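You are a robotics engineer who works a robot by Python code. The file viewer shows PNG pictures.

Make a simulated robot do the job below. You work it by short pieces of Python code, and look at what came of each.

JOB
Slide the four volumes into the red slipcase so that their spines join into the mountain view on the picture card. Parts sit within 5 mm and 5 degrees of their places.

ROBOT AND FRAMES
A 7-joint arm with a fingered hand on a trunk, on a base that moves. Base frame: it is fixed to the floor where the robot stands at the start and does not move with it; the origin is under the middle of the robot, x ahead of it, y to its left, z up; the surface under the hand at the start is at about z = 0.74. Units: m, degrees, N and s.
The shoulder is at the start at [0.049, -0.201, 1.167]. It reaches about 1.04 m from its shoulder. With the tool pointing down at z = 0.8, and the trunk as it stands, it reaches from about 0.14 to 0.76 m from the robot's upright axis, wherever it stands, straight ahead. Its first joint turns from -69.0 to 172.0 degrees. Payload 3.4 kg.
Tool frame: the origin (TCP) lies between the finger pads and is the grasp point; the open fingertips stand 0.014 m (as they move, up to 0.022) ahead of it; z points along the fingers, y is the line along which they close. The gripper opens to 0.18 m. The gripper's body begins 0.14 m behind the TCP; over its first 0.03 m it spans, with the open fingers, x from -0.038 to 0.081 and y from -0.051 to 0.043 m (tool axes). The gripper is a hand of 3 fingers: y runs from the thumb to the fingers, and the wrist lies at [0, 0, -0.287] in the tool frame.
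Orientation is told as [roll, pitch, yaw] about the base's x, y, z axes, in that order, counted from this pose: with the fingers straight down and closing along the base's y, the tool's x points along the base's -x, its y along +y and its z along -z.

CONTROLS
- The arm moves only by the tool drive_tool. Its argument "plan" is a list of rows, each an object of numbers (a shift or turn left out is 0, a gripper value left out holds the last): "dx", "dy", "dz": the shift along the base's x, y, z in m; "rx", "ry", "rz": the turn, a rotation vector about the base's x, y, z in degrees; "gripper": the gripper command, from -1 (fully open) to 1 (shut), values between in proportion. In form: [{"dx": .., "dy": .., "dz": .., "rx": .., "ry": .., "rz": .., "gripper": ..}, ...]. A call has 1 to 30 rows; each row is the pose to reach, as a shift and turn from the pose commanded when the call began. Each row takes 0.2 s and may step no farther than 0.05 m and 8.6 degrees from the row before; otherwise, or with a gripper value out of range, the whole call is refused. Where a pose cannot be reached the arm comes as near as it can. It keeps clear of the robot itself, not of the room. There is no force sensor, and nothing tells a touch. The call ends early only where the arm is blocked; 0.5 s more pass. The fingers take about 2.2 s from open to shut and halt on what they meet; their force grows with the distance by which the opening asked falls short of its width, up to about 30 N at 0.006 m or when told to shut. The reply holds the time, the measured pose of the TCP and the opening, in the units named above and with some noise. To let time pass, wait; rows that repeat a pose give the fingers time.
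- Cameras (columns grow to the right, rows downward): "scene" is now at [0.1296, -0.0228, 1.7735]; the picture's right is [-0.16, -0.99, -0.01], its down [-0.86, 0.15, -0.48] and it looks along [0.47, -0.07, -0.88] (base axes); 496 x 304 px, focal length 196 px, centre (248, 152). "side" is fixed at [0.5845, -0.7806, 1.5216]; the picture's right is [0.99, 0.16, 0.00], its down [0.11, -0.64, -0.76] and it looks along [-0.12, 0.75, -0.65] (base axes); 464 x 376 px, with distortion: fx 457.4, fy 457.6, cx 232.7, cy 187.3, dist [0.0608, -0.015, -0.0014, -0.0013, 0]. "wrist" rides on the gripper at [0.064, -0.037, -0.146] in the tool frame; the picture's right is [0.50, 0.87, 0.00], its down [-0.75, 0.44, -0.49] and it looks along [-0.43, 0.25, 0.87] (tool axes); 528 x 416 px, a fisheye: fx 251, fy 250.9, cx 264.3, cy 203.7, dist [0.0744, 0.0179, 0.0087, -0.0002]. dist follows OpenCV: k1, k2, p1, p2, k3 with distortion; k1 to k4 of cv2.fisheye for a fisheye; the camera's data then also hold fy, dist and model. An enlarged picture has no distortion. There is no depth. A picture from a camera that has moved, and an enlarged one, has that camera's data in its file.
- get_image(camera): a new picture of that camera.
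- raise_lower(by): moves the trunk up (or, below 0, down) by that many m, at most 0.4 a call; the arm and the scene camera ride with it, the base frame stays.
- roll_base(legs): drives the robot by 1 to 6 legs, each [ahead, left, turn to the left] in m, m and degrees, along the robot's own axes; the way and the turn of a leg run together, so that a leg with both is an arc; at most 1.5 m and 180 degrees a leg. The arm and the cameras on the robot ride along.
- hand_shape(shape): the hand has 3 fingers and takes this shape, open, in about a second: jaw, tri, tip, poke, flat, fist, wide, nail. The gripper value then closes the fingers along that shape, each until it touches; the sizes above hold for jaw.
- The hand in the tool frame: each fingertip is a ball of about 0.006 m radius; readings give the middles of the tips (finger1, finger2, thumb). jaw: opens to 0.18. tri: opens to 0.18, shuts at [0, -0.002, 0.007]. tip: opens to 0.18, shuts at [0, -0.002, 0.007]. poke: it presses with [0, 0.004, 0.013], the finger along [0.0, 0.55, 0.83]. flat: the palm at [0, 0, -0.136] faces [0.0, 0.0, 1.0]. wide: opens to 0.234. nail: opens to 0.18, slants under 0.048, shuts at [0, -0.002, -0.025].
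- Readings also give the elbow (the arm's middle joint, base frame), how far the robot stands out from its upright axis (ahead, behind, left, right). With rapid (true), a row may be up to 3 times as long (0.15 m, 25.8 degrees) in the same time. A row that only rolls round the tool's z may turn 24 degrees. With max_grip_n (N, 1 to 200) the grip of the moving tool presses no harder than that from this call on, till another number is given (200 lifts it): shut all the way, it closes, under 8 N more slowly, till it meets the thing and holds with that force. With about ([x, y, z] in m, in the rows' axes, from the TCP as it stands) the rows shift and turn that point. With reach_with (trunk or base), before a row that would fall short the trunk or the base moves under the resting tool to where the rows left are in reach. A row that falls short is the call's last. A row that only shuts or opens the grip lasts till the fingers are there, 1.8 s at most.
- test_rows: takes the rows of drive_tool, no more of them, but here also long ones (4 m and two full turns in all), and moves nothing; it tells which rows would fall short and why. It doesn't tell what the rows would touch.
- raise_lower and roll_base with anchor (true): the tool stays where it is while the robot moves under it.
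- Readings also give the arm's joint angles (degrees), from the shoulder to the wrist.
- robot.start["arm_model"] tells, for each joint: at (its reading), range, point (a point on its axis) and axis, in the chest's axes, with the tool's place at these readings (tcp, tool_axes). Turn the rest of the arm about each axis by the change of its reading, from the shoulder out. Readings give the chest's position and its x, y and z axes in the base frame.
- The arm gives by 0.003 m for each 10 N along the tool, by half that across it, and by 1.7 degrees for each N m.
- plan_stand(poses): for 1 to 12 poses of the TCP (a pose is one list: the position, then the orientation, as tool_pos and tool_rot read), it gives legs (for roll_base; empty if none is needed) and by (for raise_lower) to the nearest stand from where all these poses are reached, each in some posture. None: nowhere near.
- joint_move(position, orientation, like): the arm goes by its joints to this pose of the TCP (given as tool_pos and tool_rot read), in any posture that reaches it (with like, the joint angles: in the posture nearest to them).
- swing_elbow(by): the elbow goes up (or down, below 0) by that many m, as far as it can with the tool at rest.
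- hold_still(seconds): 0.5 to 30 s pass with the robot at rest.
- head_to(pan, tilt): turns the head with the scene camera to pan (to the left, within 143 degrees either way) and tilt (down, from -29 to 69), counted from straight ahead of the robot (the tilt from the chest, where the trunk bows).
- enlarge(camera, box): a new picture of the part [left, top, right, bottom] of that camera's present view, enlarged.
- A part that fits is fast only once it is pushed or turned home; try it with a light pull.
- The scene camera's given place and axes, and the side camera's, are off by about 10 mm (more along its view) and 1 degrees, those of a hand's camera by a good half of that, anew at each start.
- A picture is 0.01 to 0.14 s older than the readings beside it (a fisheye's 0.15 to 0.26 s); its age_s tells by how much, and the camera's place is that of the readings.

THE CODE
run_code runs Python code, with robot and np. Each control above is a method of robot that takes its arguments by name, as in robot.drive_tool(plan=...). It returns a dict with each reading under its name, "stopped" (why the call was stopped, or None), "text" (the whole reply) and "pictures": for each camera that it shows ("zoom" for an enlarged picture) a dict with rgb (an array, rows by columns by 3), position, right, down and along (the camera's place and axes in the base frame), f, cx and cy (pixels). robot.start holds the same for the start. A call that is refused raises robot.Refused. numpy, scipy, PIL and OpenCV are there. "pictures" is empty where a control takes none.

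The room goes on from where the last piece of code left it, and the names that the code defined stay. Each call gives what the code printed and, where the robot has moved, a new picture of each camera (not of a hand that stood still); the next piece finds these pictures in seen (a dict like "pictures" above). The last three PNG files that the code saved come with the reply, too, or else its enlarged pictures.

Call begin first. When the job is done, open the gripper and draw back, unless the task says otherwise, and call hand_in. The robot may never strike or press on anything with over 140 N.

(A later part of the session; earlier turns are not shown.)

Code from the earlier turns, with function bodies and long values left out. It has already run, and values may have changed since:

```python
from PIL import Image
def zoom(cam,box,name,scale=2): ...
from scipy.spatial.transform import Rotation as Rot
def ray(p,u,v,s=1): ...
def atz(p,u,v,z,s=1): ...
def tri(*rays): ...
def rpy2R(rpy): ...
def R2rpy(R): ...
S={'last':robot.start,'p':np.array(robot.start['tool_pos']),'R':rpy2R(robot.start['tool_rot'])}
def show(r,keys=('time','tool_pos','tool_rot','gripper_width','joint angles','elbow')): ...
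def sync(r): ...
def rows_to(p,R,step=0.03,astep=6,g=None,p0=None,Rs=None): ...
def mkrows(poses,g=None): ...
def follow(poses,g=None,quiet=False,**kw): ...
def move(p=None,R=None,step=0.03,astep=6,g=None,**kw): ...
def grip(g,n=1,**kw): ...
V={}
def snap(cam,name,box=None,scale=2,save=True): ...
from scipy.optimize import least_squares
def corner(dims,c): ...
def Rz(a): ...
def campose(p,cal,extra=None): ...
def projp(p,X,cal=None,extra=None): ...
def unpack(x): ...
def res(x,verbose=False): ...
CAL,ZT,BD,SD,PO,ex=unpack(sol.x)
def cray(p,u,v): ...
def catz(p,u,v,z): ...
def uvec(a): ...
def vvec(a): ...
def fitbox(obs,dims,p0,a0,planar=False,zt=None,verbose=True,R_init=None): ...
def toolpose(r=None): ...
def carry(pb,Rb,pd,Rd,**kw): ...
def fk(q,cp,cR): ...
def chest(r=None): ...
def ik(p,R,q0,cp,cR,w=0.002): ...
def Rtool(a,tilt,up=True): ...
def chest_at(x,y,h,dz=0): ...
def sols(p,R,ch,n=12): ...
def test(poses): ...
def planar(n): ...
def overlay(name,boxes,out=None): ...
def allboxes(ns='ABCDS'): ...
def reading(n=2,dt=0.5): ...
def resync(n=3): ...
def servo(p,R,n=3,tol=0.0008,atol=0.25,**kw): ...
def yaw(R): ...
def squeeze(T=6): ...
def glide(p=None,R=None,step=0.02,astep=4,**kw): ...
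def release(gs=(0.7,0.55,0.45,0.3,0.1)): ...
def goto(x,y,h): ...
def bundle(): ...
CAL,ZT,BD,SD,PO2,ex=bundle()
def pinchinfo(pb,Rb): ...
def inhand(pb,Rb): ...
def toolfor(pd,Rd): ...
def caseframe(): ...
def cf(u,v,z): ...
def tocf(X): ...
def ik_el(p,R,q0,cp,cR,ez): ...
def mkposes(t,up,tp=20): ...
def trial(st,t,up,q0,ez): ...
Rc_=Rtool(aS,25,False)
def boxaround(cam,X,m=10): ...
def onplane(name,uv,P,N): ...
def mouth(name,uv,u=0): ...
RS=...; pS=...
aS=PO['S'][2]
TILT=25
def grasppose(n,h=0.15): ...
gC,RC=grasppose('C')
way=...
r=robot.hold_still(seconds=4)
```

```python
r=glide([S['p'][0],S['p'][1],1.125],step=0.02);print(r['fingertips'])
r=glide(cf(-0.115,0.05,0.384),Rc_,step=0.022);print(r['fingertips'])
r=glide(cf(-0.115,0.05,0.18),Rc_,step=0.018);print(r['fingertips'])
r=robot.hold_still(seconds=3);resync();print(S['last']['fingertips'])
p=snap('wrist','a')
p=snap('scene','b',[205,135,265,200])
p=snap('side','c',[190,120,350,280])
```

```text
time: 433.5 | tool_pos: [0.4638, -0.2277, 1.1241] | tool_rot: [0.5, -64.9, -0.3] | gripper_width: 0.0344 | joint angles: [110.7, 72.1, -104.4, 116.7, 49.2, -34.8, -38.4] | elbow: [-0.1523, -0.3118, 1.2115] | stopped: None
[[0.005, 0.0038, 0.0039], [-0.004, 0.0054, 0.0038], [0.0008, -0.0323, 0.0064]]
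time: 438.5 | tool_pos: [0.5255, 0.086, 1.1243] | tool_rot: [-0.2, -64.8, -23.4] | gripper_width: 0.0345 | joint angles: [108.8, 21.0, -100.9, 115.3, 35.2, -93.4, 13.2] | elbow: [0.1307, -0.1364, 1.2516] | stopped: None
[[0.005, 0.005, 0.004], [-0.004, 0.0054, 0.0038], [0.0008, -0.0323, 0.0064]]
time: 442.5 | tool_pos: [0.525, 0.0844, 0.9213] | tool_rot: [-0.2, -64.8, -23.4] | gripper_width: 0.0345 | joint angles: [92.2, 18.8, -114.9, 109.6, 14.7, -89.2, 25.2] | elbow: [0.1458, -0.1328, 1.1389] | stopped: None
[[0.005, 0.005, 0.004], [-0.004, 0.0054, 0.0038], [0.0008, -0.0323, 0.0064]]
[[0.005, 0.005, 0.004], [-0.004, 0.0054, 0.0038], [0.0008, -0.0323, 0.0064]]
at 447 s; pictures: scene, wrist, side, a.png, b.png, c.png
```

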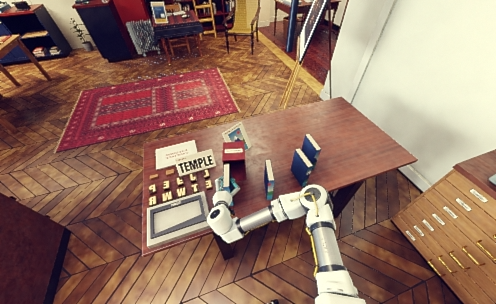

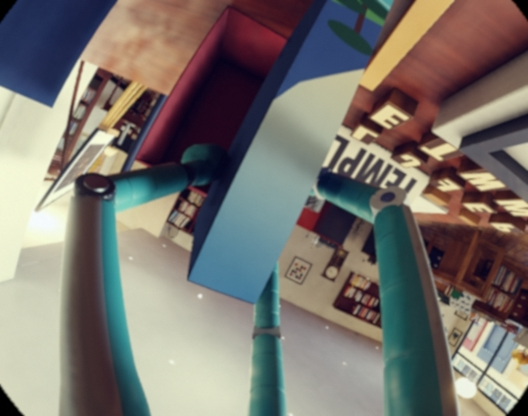

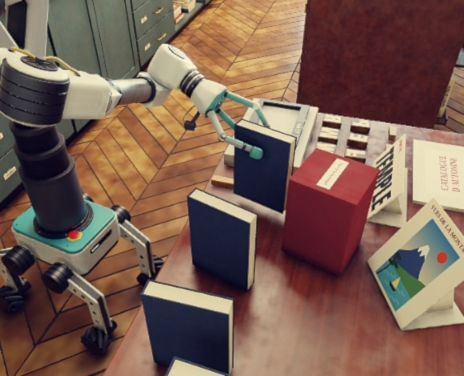

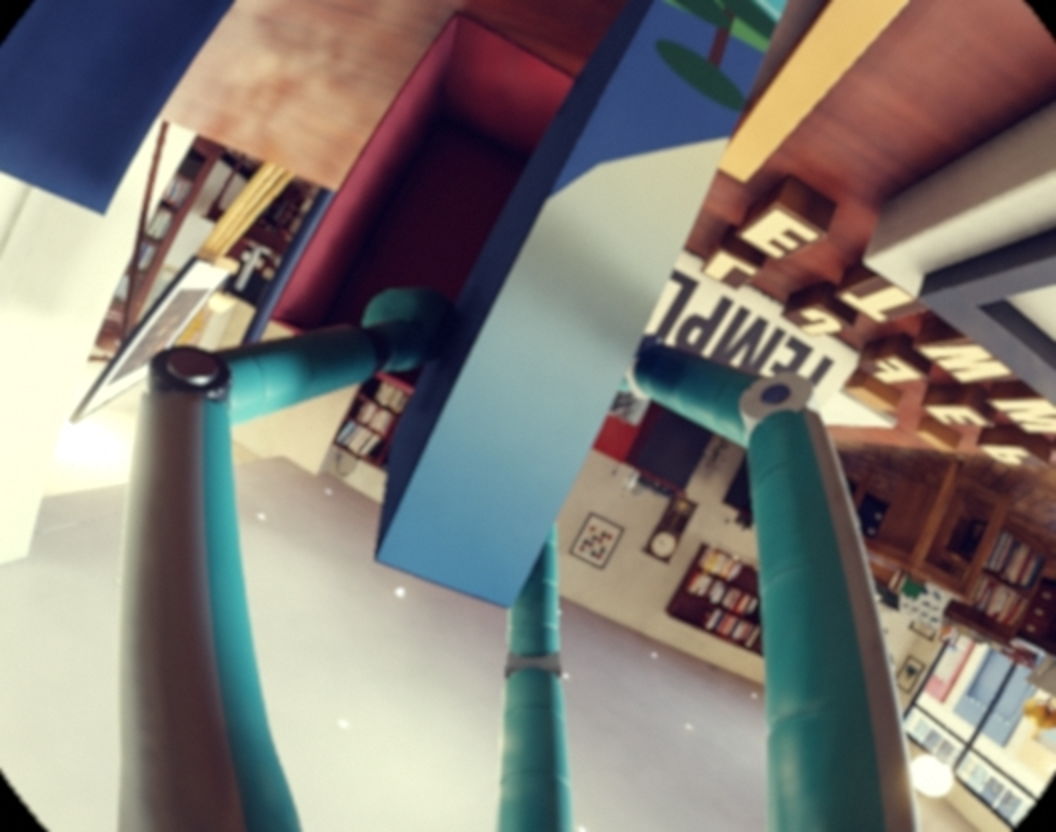

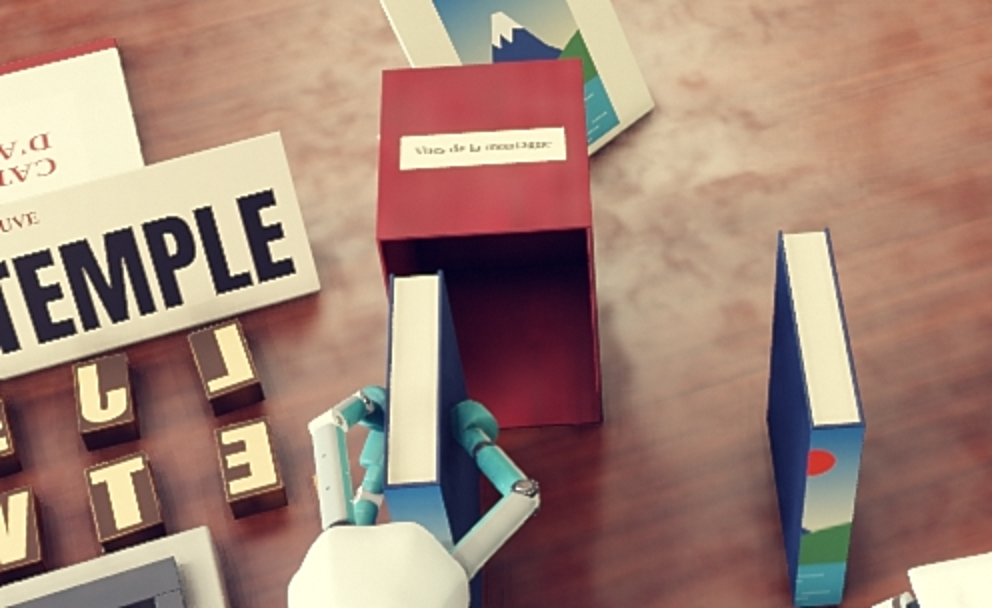

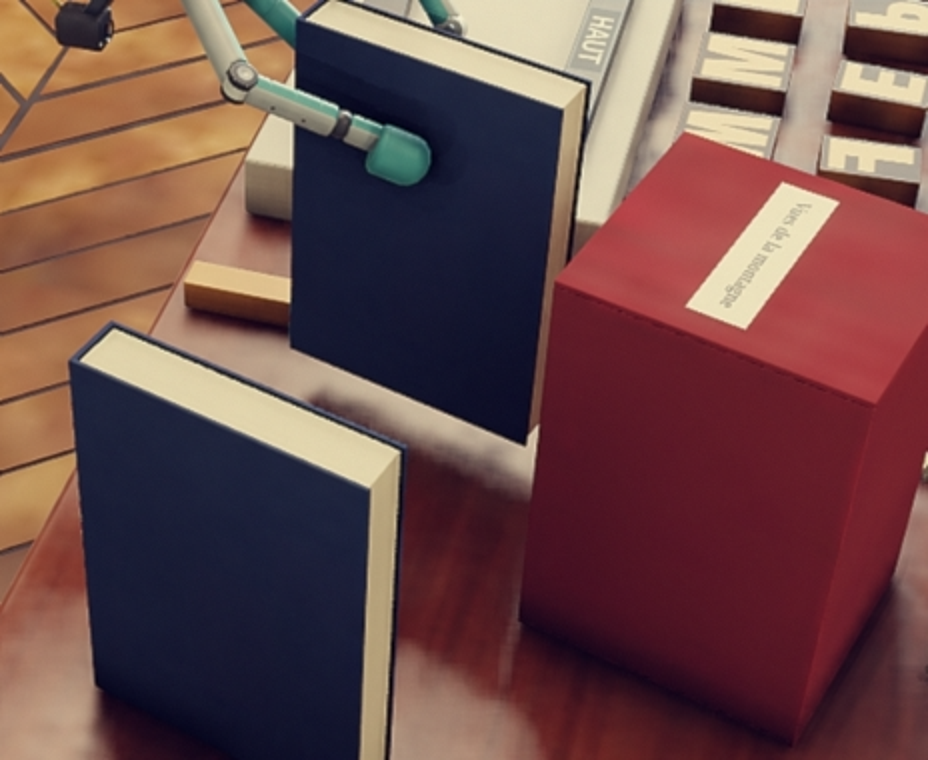

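```python
def jointfit(obs,p0,R_init=None,freecase=True,others={}):
    "obs: view -> {'X':book corners,'S':case corners}; others: name -> (pose in case frame)"
    views=list(obs);Ri=Rz(aS) if R_init is None else R_init;S0=PO['S'].copy()
    def un(x): return x[:3],Rot.from_rotvec(x[3:6],degrees=True).as_matrix()@Ri,x[6:9]
    def f(x,verbose=False):
        p,R,s=un(x);out=[]
        for i,v in enumerate(views):
            ex=x[9+6*i:15+6*i];X=[];U=[];L=[]
            for n,cs in obs[v].items():
                for c,uv in cs.items():
                    X.append(R@corner(BD,c)+p if n=='X' else Rz(s[2])@corner(SD,c)+[s[0],s[1],ZT]);U.append(uv);L.append(n+c)
            e=projp(V[v],np.array(X),None,ex)-np.array(U)
            if verbose: print(' ',v,'rms',np.sqrt((e**2).mean()).round(2),[(l,ee.round(1)) for l,ee in zip(L,e) if np.abs(ee).max()>2.5])
            out+=[e.ravel()/1.2,ex/([0.0008]*3+[0.12]*3)]
        out.append((s-S0)/([0.005,0.005,1] if freecase else [1e-4,1e-4,.02]))
        return np.concatenate(out)
    s=least_squares(f,np.r_[p0,0,0,0,S0,np.zeros(6*len(views))],x_scale='jac',loss='soft_l1',f_scale=2);f(s.x,True)
    p,R,sp=un(s.x);PO['S']=sp.copy();print('case',sp)
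    report(p,R);return p,R
def report(p,R):
    print('book rpy rel case',Rot.from_matrix(Rz(-PO['S'][2])@R).as_euler('xyz',degrees=True).round(2),'centre',(tocf(p)*1000).round(1))
    for c in ('flt','frt','flb','frb','nlt','nlb'): print('  ',c,(tocf(p+R@corner(BD,c))*1000).round(1),end='')
    print()
pb,Rb=jointfit({'b':{'X':dict(flt=(389,273),frt=(443,269),nlt=(384,488),nrt=(441,485)),'S':dict(flt=(383,70),frt=(582,58),nlt=(376,239),nrt=(592,226),nrb=(603,422))},
'c':{'X':dict(nrt=(295,20),flt=(592,83),frt=(563,110),nrb=(290,347),frb=(525,446)),'S':dict(nlt=(685,133),nrt=(553,279),frt=(877,405),nrb=(519,621),frb=(793,746))},
'a':{'X':dict(nrt=(375,560),nlt=(508,608)),'S':dict(nrb=(457,11),nrt=(271,320))}},cf(-0.11,0.04,0.03))
pinchinfo(pb,Rb)
print('strip',[tocf(catz(V['m0'],*uv,ZT+0.012)) for uv in ((717,272),(750,290),(1020,10))])
```

```text
b rms 0.99 []
  c rms 1.25 [('Snrt', array([2.8, 3. ])), ('Sfrt', array([-2.6, -0.8]))]
  a rms 0.24 []
case [  0.6737  -0.0359 -23.7809]
book rpy rel case [-1.43 -0.26  0.01] centre [-111.5   32.4   26.9]
   flt [-42.9  51.8 225.9]   frt [-42.9  23.  226.6]   flb [-42.   46.8  26.8]   frb [-42.   18.   27.5]   nlt [-182.    51.8  225.2]   nlb [-181.    46.8   26.2]
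tips in book frame (rel. centre) [[-0.0019  0.0189  0.0481]
 [ 0.0018  0.0191  0.0563]
 [ 0.0022 -0.0185  0.05  ]]
lowest 0.02618752134861302
strip [array([-0.0216,  0.1156,  0.012 ]), array([-0.0277,  0.1346,  0.012 ]), array([-0.2021,  0.0605,  0.012 ])]
at 447 s; pictures: none, as the robot has not moved
```

```python
aS=PO['S'][2]
def bookpose(u,v,z,pitch=0,roll=0,yw=0):
    R=Rz(PO['S'][2])@Rot.from_euler('xyz',[roll,pitch,yw],degrees=True).as_matrix()
    return cf(u,v,z)-R@[BD[0]/2,0,0],R
def place(*a,step=0.004,astep=0.7,n=2,**k):
    p,R=toolfor(*bookpose(*a,**k))
    glide(p,R,step=step,astep=astep,quiet=True)
    for i in range(n):
        mp,mR=reading(3)
        e=p-mp;ea=Rot.from_matrix(R@mR.T).magnitude()*57.3
        if np.abs(e).max()<0.0006 and ea<0.2: break
        S['p'],S['R']=mp,mR
        move(p,R,quiet=True)
    mp,mR=reading(3);show(S['last']);print(S['last']['fingertips'])
    pb,Rb=mp+mR@S['hp'],mR@S['hR'];report(pb,Rb);return pb,Rb
inhand(pb,Rb)
pb,Rb=place(-0.008,0.043,0.025,-2)
pb,Rb=place(-0.006,0.043,0.008,-2)
def three():
    snap('wrist','a');snap('scene','b',[205,135,265,200]);snap('side','c',[225,130,355,275])
three()
```

```text
time: 455.1 | tool_pos: [0.554, 0.0784, 0.9182] | tool_rot: [3.9, -66.7, -26.8] | gripper_width: 0.0345 | joint angles: [91.5, 18.1, -115.7, 103.9, 12.0, -84.3, 26.3] | elbow: [0.1467, -0.1274, 1.1318] | stopped: None
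[[0.005, 0.005, 0.004], [-0.004, 0.0054, 0.0038], [0.0008, -0.0323, 0.0064]]
book rpy rel case [ 0.2  -2.24  0.34] centre [-77.1  43.2  23.7]
   flt [-15.5  57.3 225.4]   frt [-15.3  28.5 225.3]   flb [-7.7 58.  26.5]   frb [-7.6 29.2 26.4]   nlt [-154.5   56.4  220. ]   nlb [-146.7   57.2   21. ]
time: 462.3 | tool_pos: [0.5569, 0.0779, 0.8993] | tool_rot: [3.5, -66.4, -26.8] | gripper_width: 0.0345 | joint angles: [90.6, 17.2, -116.8, 102.2, 11.6, -83.9, 27.5] | elbow: [0.1506, -0.1184, 1.125] | stopped: None
[[0.005, 0.005, 0.004], [-0.004, 0.0054, 0.0038], [0.0008, -0.0323, 0.0064]]
book rpy rel case [ 0.06 -1.9  -0.05] centre [-75.3  43.5   4.9]
   flt [-12.4  57.6 206.2]   frt [-12.4  28.8 206.2]   flb [-5.8 57.8  7.2]   frb [-5.8 29.   7.2]   nlt [-151.4   57.7  201.6]   nlb [-144.8   57.9    2.6]
at 462 s; pictures: scene, wrist, side, a.png, b.png, c.png
```

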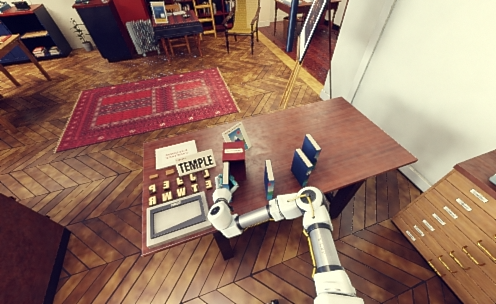

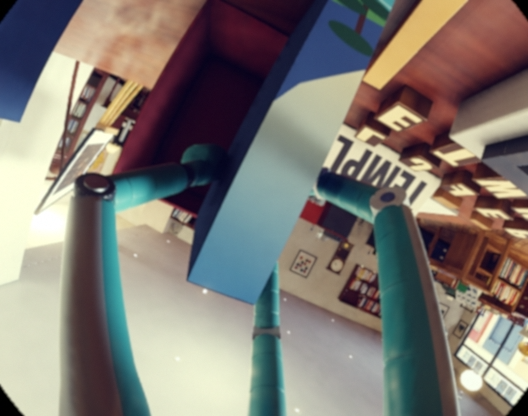

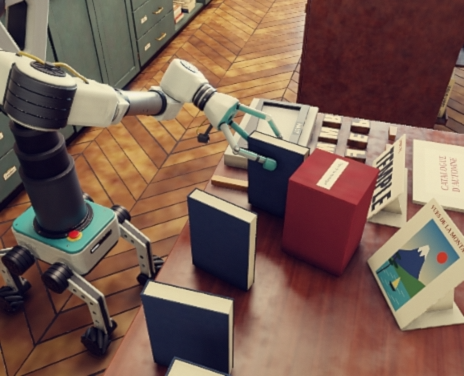

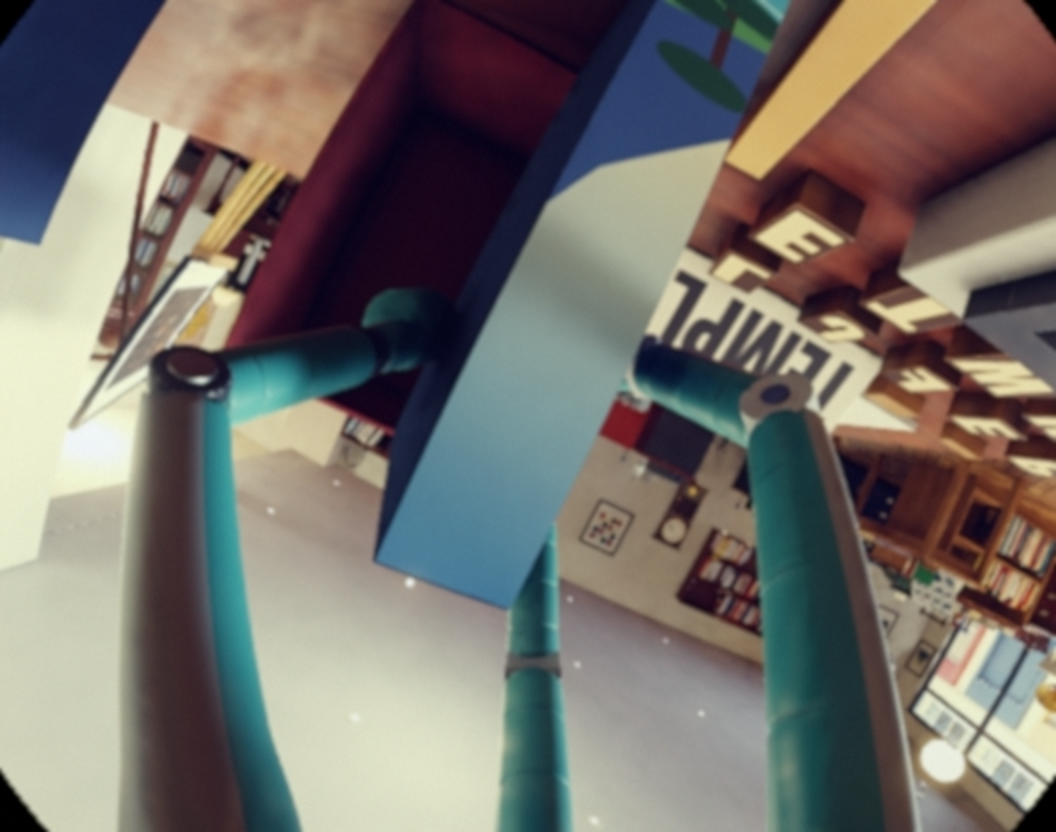

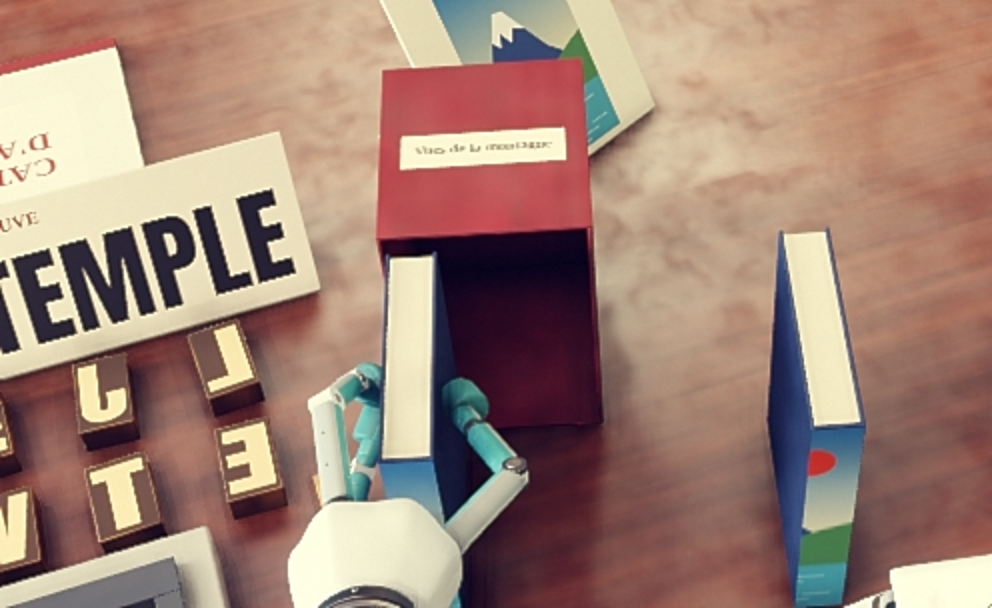

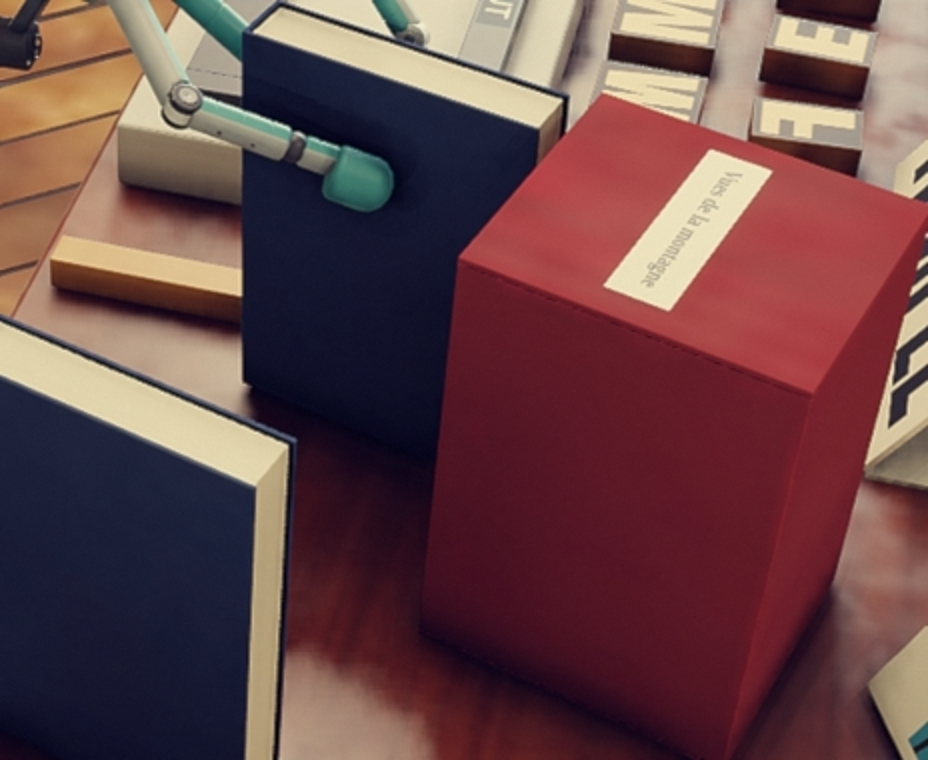

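```python
SB=dict(flt=(383,70),frt=(582,58),nlt=(376,239),nrt=(592,226),nrb=(603,422))
pb2,Rb2=jointfit({'b':{'X':dict(flt=(385,256),frt=(437,252),nlt=(380,463),nrt=(436,460)),'S':SB},
'c':{'X':dict(nrt=(242,33),nlt=(282,1),flt=(569,96),frt=(537,129),nrb=(243,383)),'S':dict(nlt=(603,95),nrt=(458,258),frt=(812,395),nrb=(420,630))},
'a':{'X':dict(nrt=(375,561),nlt=(508,609))}},pb)
overlay('a',[(pb2,Rb2,BD),(*planar('S'),SD)],'ao')
p=snap('wrist','d',[255,0,335,75]);overlay('d',[(pb2,Rb2,BD),(*planar('S'),SD)],'do')
im=np.array(Image.open('d.png')).astype(float);Image.fromarray(np.clip(255*(im/120)**0.7,0,255).astype(np.uint8)).save('d.png')
```

```text
b rms 0.83 []
  c rms 1.41 [('Xnlt', array([-4.7,  0.6]))]
  a rms 0.04 []
case [  0.6736  -0.0353 -23.911 ]
book rpy rel case [ 0.   -1.74 -0.13] centre [-75.7  42.8   4.8]
   flt [-12.2  57.1 205.9]   frt [-12.3  28.3 205.9]   flb [-6.2 57.1  6.9]   frb [-6.3 28.3  6.9]   nlt [-151.2   57.4  201.6]   nlb [-145.2   57.4    2.6]
at 462 s; pictures: ao.png, do.png, d.png
```

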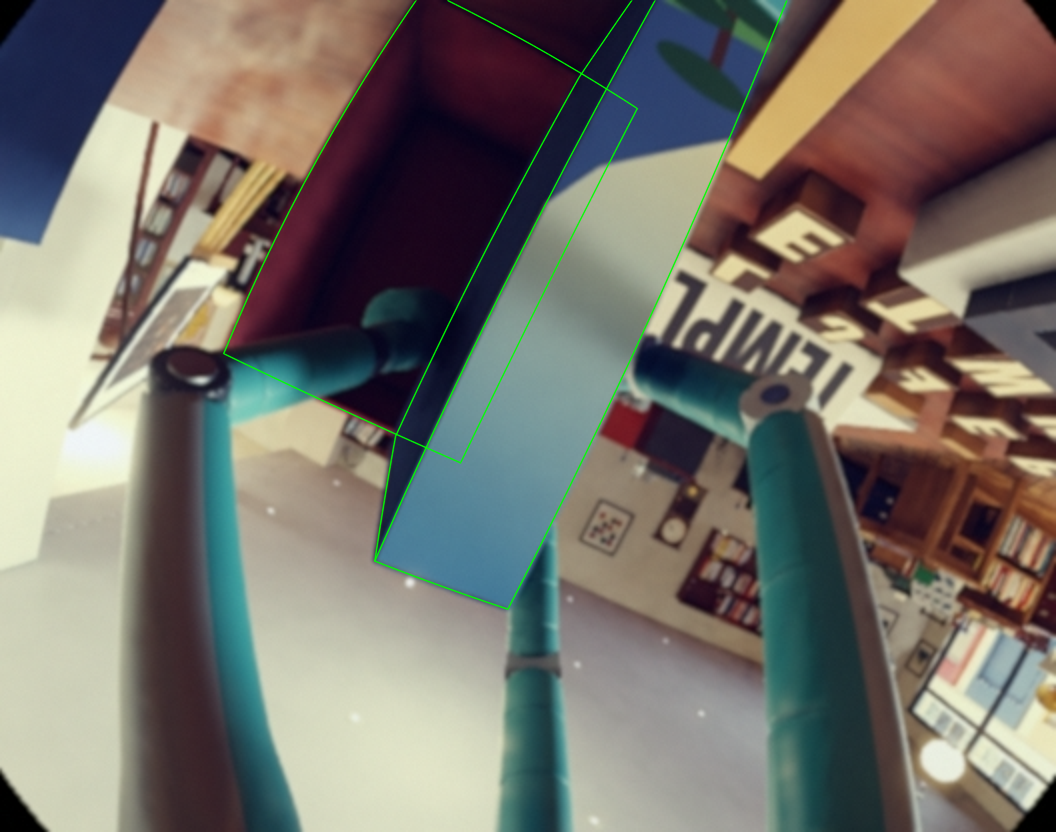

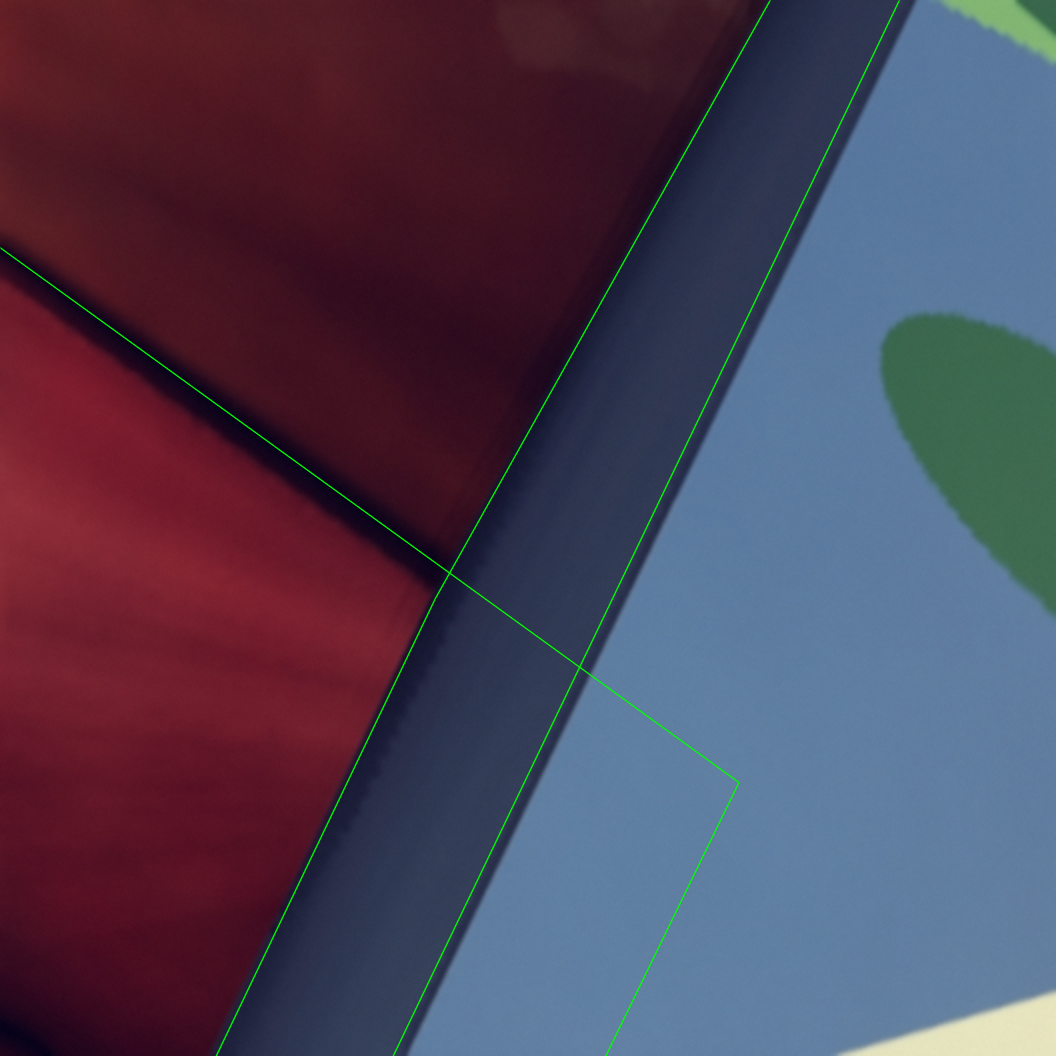

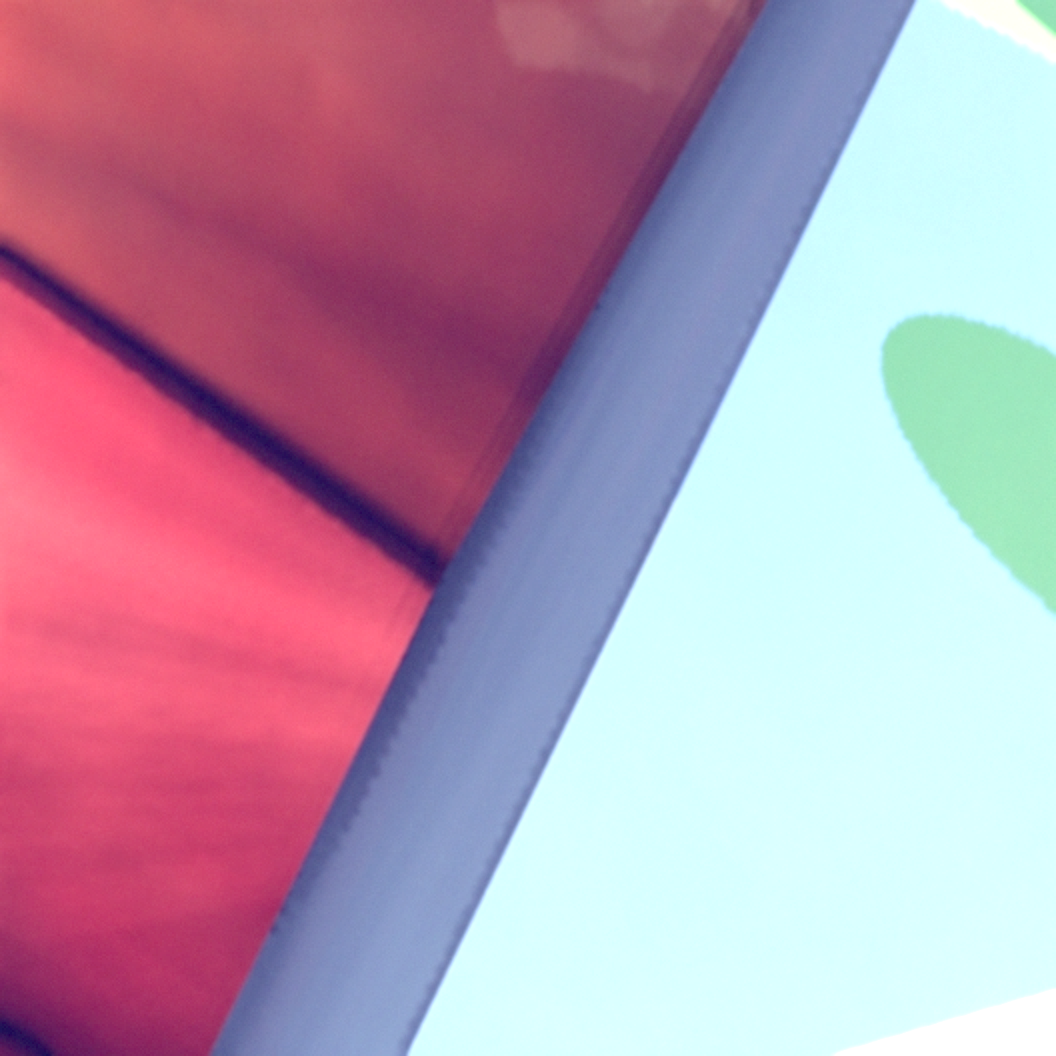

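```python
pb,Rb=place(0.003,0.0435,0.007,-2,step=0.002,n=0)
pb,Rb=place(0.003,0.0435,0.0036,-1.2,step=0.001,n=1)
pb,Rb=place(0.008,0.0435,0.0036,-0.3,step=0.0015,astep=0.3,n=0)
three()
```

```text
time: 465.4 | tool_pos: [0.565, 0.0769, 0.8994] | tool_rot: [3.5, -66.5, -26.9] | gripper_width: 0.0345 | joint angles: [90.5, 17.0, -116.6, 100.8, 11.7, -82.8, 27.1] | elbow: [0.1498, -0.1231, 1.1265] | stopped: None
[[0.005, 0.005, 0.004], [-0.004, 0.0054, 0.0038], [0.0008, -0.0323, 0.0064]]
book rpy rel case [ 0.05 -2.   -0.02] centre [-67.  45.   5.]
   flt [ -4.5  59.2 206.4]   frt [ -4.5  30.4 206.4]   flb [ 2.5 59.4  7.4]   frb [ 2.5 30.6  7.4]   nlt [-143.5   59.3  201.6]   nlb [-136.5   59.4    2.6]
time: 470.4 | tool_pos: [0.5683, 0.074, 0.897] | tool_rot: [3.6, -65.9, -27.0] | gripper_width: 0.0345 | joint angles: [90.4, 17.2, -116.3, 100.1, 12.0, -81.7, 26.6] | elbow: [0.148, -0.1208, 1.1273] | stopped: None
[[0.005, 0.005, 0.004], [-0.004, 0.0054, 0.0038], [0.0008, -0.0323, 0.0064]]
book rpy rel case [ 0.12 -1.4   0.  ] centre [-64.5  43.9   2.4]
   flt [  0.2  57.8 203.2]   frt [  0.2  29.1 203.1]   flb [ 5.  58.3  4.2]   frb [ 5.  29.5  4.1]   nlt [-138.8   57.8  199.8]   nlb [-134.    58.3    0.8]
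time: 473.5 | tool_pos: [0.5766, 0.0696, 0.8975] | tool_rot: [3.3, -65.2, -26.5] | gripper_width: 0.0345 | joint angles: [90.6, 17.3, -115.8, 99.0, 13.2, -80.3, 25.6] | elbow: [0.1504, -0.1236, 1.1226] | stopped: None
[[0.005, 0.005, 0.004], [-0.004, 0.0054, 0.0038], [0.0008, -0.0323, 0.0064]]
book rpy rel case [ 0.04 -0.69  0.2 ] centre [-56.9  43.    2.8]
   flt [ 10.2  57.5 202.8]   frt [ 10.3  28.7 202.7]   flb [12.6 57.6  3.7]   frb [12.7 28.8  3.7]   nlt [-128.9   57.   201.1]   nlb [-126.5   57.1    2. ]
at 474 s; pictures: scene, wrist, side, a.png, b.png, c.png
```

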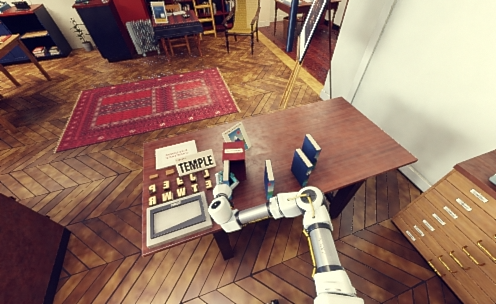

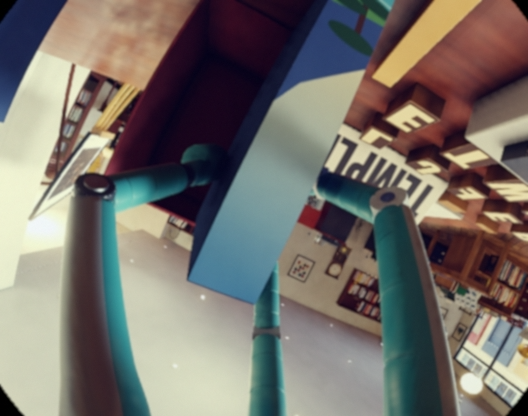

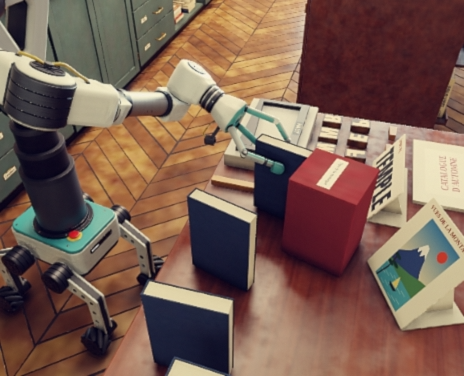

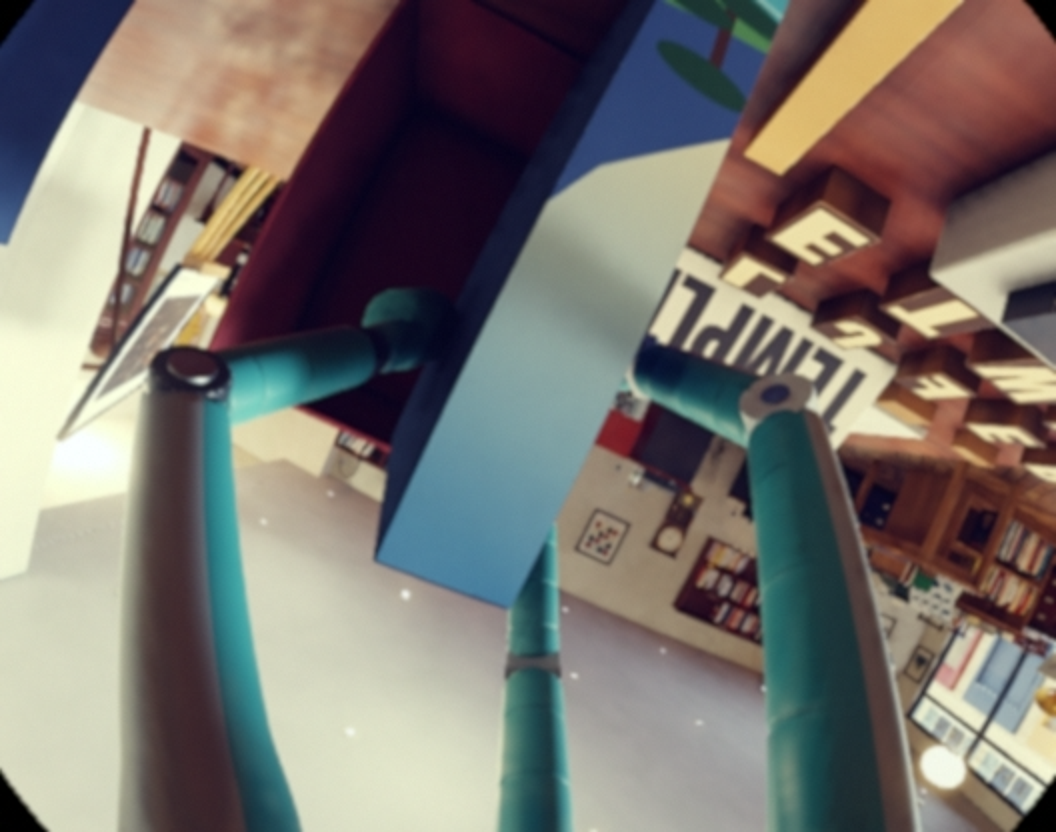

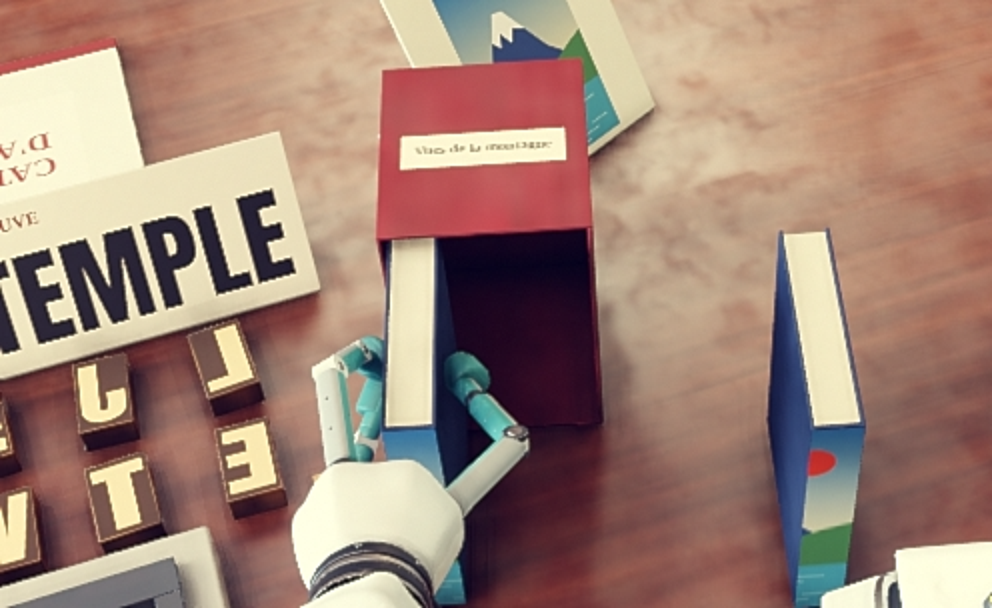

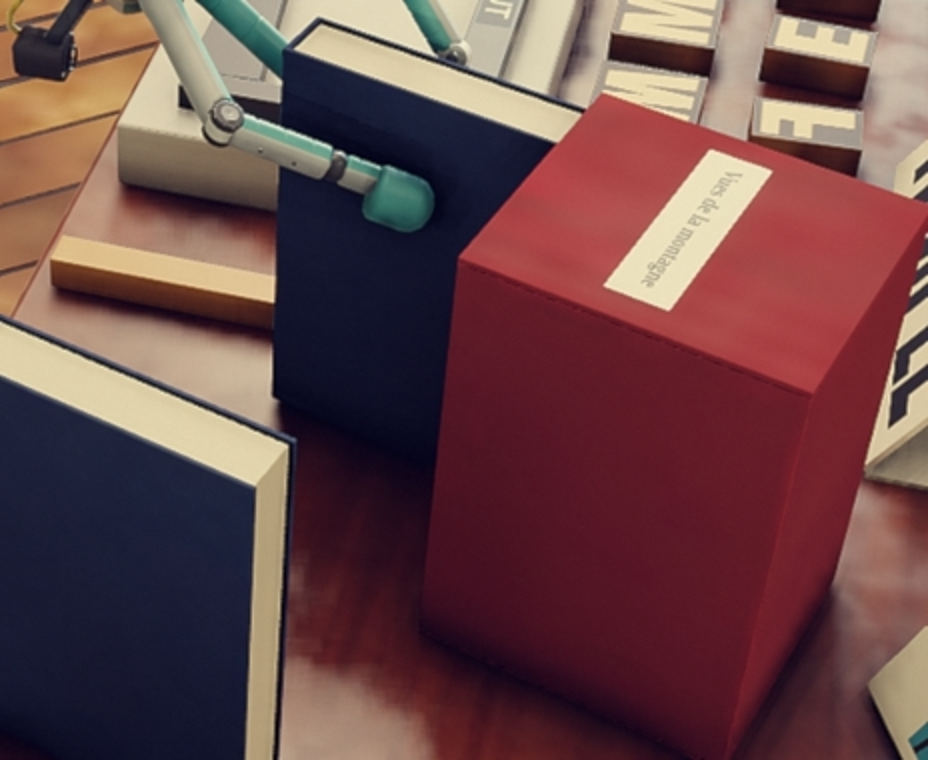

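```python
resync()
pb,Rb=place(0.035,0.0452,0.0036,-0.5,step=0.003,astep=0.3,n=1)
snap('scene','d',[205,135,265,200]);snap('side','e',[225,130,355,275])
release((0.7,0.55,0.45,0.35))
three()
```

```text
time: 481.6 | tool_pos: [0.5984, 0.0625, 0.8966] | tool_rot: [3.1, -64.8, -26.8] | gripper_width: 0.0345 | joint angles: [90.9, 16.1, -115.7, 94.3, 14.6, -76.8, 24.5] | elbow: [0.1537, -0.1153, 1.1283] | stopped: None
[[0.005, 0.005, 0.004], [-0.004, 0.0054, 0.0038], [0.0008, -0.0323, 0.0064]]
book rpy rel case [-0.03 -0.29 -0.22] centre [-35.3  45.2   2.1]
   flt [ 33.3  59.4 201.5]   frt [ 33.2  30.6 201.5]   flb [34.3 59.3  2.4]   frb [34.2 30.5  2.4]   nlt [-105.8   59.9  200.8]   nlb [-104.8   59.8    1.7]
grip 0.0345 [[0.005, 0.005, 0.004], [-0.004, 0.0054, 0.0038], [0.0008, -0.0323, 0.0064]] None
grip 0.0411 [[0.0073, 0.0057, 0.0037], [-0.0072, 0.0057, 0.0038], [0.0002, -0.0354, 0.0061]] None
grip 0.0515 [[0.0271, 0.0159, 0.007], [-0.0263, 0.016, 0.007], [0.0, -0.0323, 0.0074]] None
grip 0.0596 [[0.031, 0.0184, 0.0069], [-0.031, 0.0179, 0.0066], [0.0001, -0.0363, 0.007]] None
at 486 s; pictures: scene, wrist, side, a.png, b.png, c.png
```

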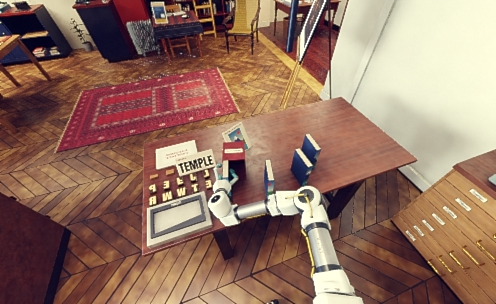

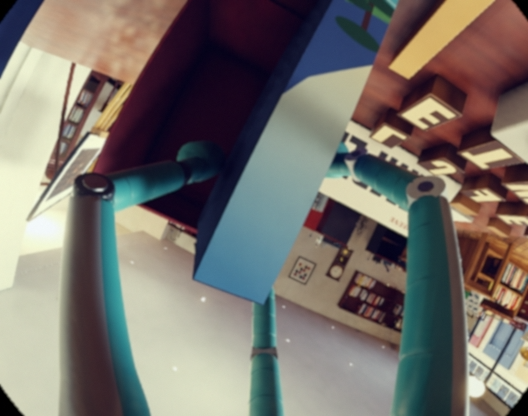

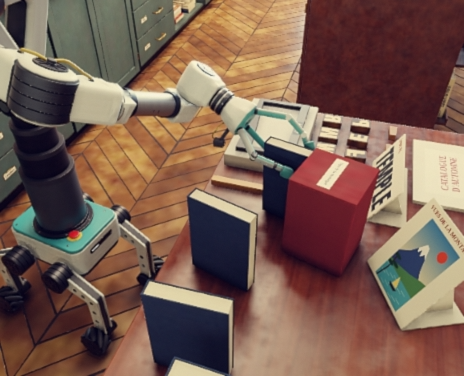

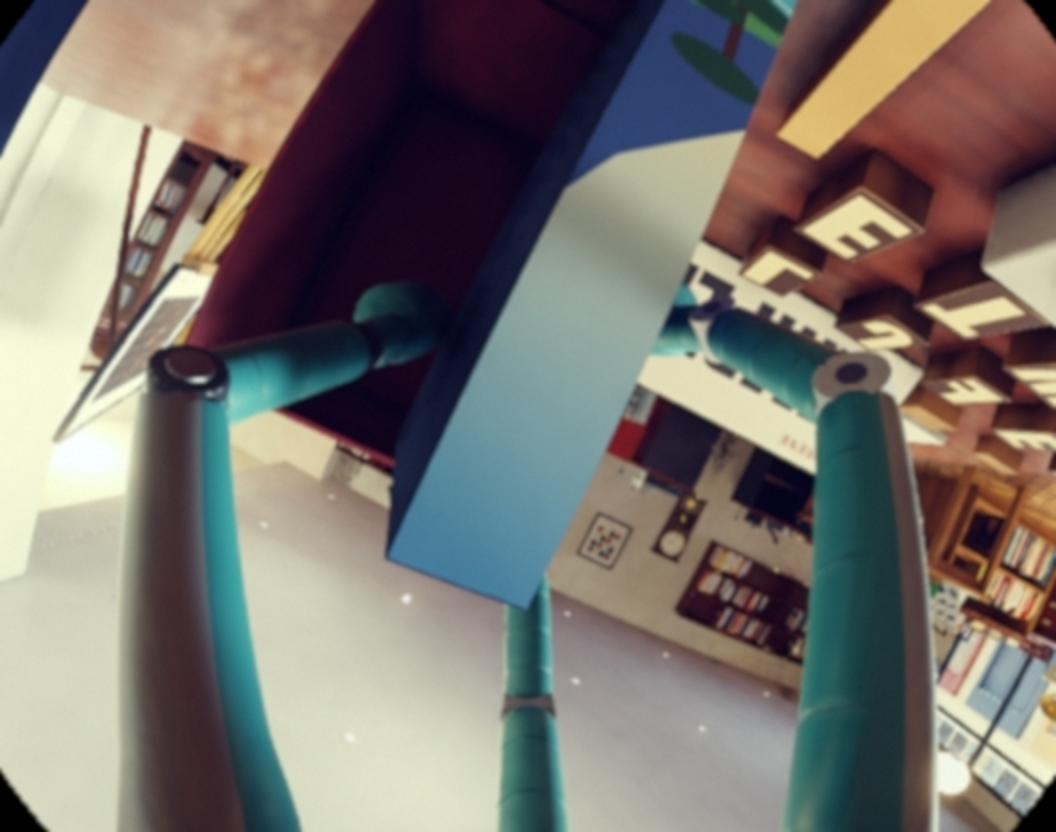

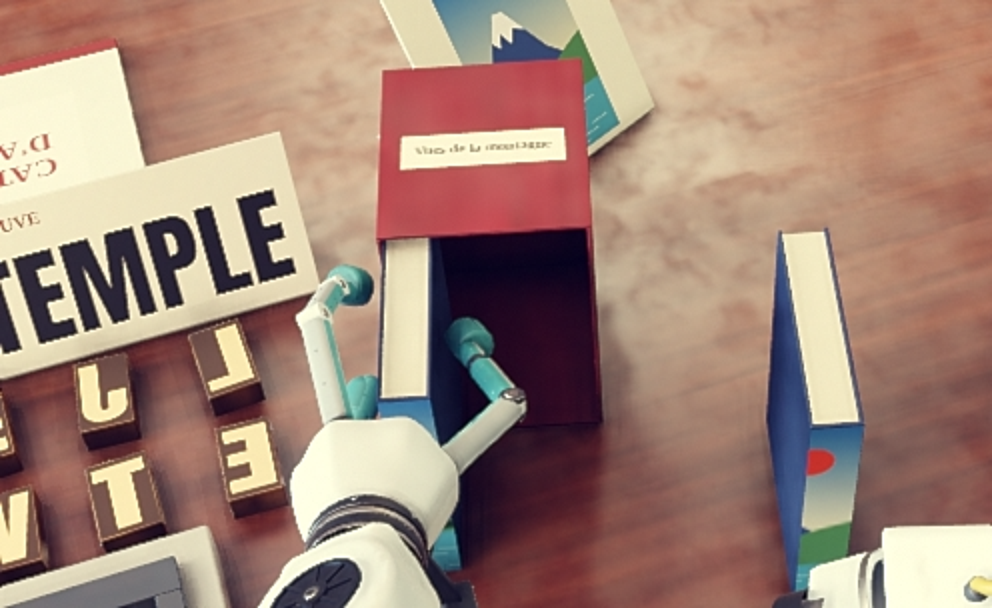

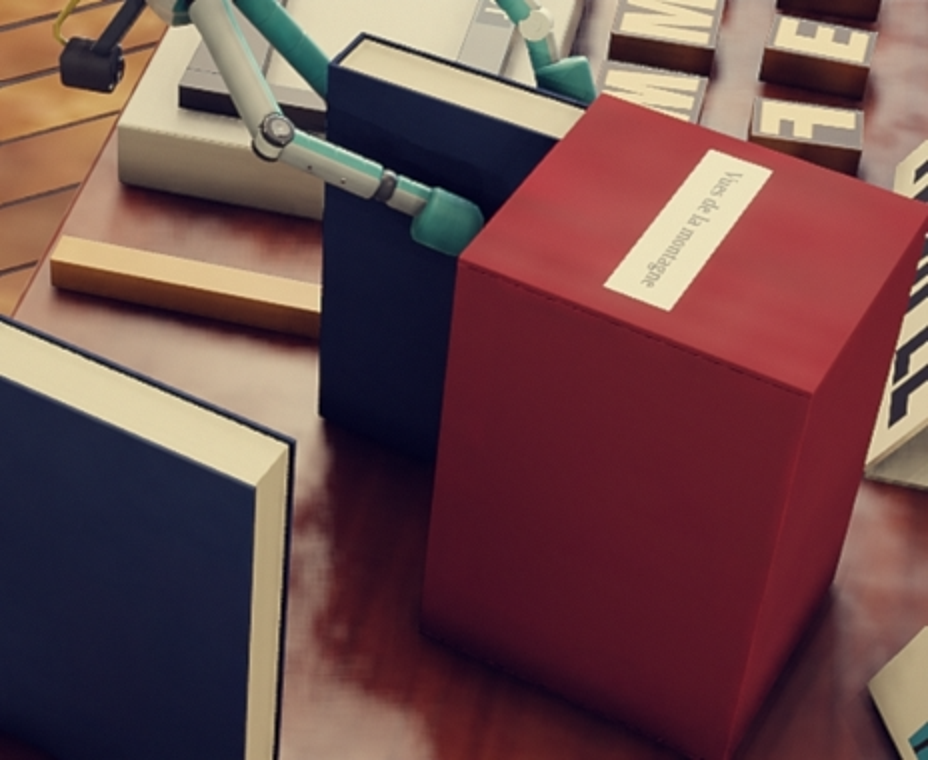

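```python
F,U,W,aS=caseframe()
r=grip(0.25)
r=glide(S['p']-0.125*U,step=0.012)
r=grip(0.9)
def Rpush(t=25):
    R=Rtool(PO['S'][2],t,False);z=R[:,2];x=vvec(PO['S'][2]);return np.stack([x,np.cross(z,x),z],1)
test([(cf(-0.15,0.045,0.12),Rpush()),(cf(-0.135,0.045,0.08),Rpush()),(cf(-0.015,0.045,0.08),Rpush())])
r=glide(cf(-0.15,0.045,0.13),Rpush(),astep=7)
r=servo(cf(-0.13,0.0455,0.08),Rpush(),step=0.012)
three()
```

```text
grip 0.0673 [[0.0336, 0.0206, 0.0071], [-0.0337, 0.0192, 0.0075], [-0.0002, -0.0402, 0.0073]] None
time: 490.1 | tool_pos: [0.4828, 0.1131, 0.897] | tool_rot: [2.7, -64.9, -26.4] | gripper_width: 0.0673 | joint angles: [88.8, 16.9, -116.5, 113.7, 11.8, -95.7, 29.7] | elbow: [0.1479, -0.1202, 1.1156] | stopped: None
grip 0.0084 [[0.009, 0.0054, 0.0067], [-0.0091, 0.0051, 0.0072], [0.0, -0.0115, 0.0068]] None
every row is in reach
fingertips at the last pose, as now bent (base frame): [[0.625, 0.044, 0.823], [0.618, 0.028, 0.823], [0.616, 0.039, 0.809]]
time: 496.3 | tool_pos: [0.4907, 0.0943, 0.8712] | tool_rot: [65.0, -0.1, -113.8] | gripper_width: 0.0084 | joint angles: [63.4, 20.2, -92.5, 107.8, -7.4, -94.1, 95.2] | elbow: [0.0901, -0.1197, 0.9752] | stopped: None
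time: 502.7 | tool_pos: [0.5096, 0.0866, 0.8207] | tool_rot: [65.2, 0.0, -113.8] | gripper_width: 0.0084 | joint angles: [61.6, 19.7, -95.0, 99.8, -9.9, -87.2, 99.0] | elbow: [0.0821, -0.1152, 0.9597] | stopped: None
at 503 s; pictures: scene, wrist, side, a.png, b.png, c.png
```

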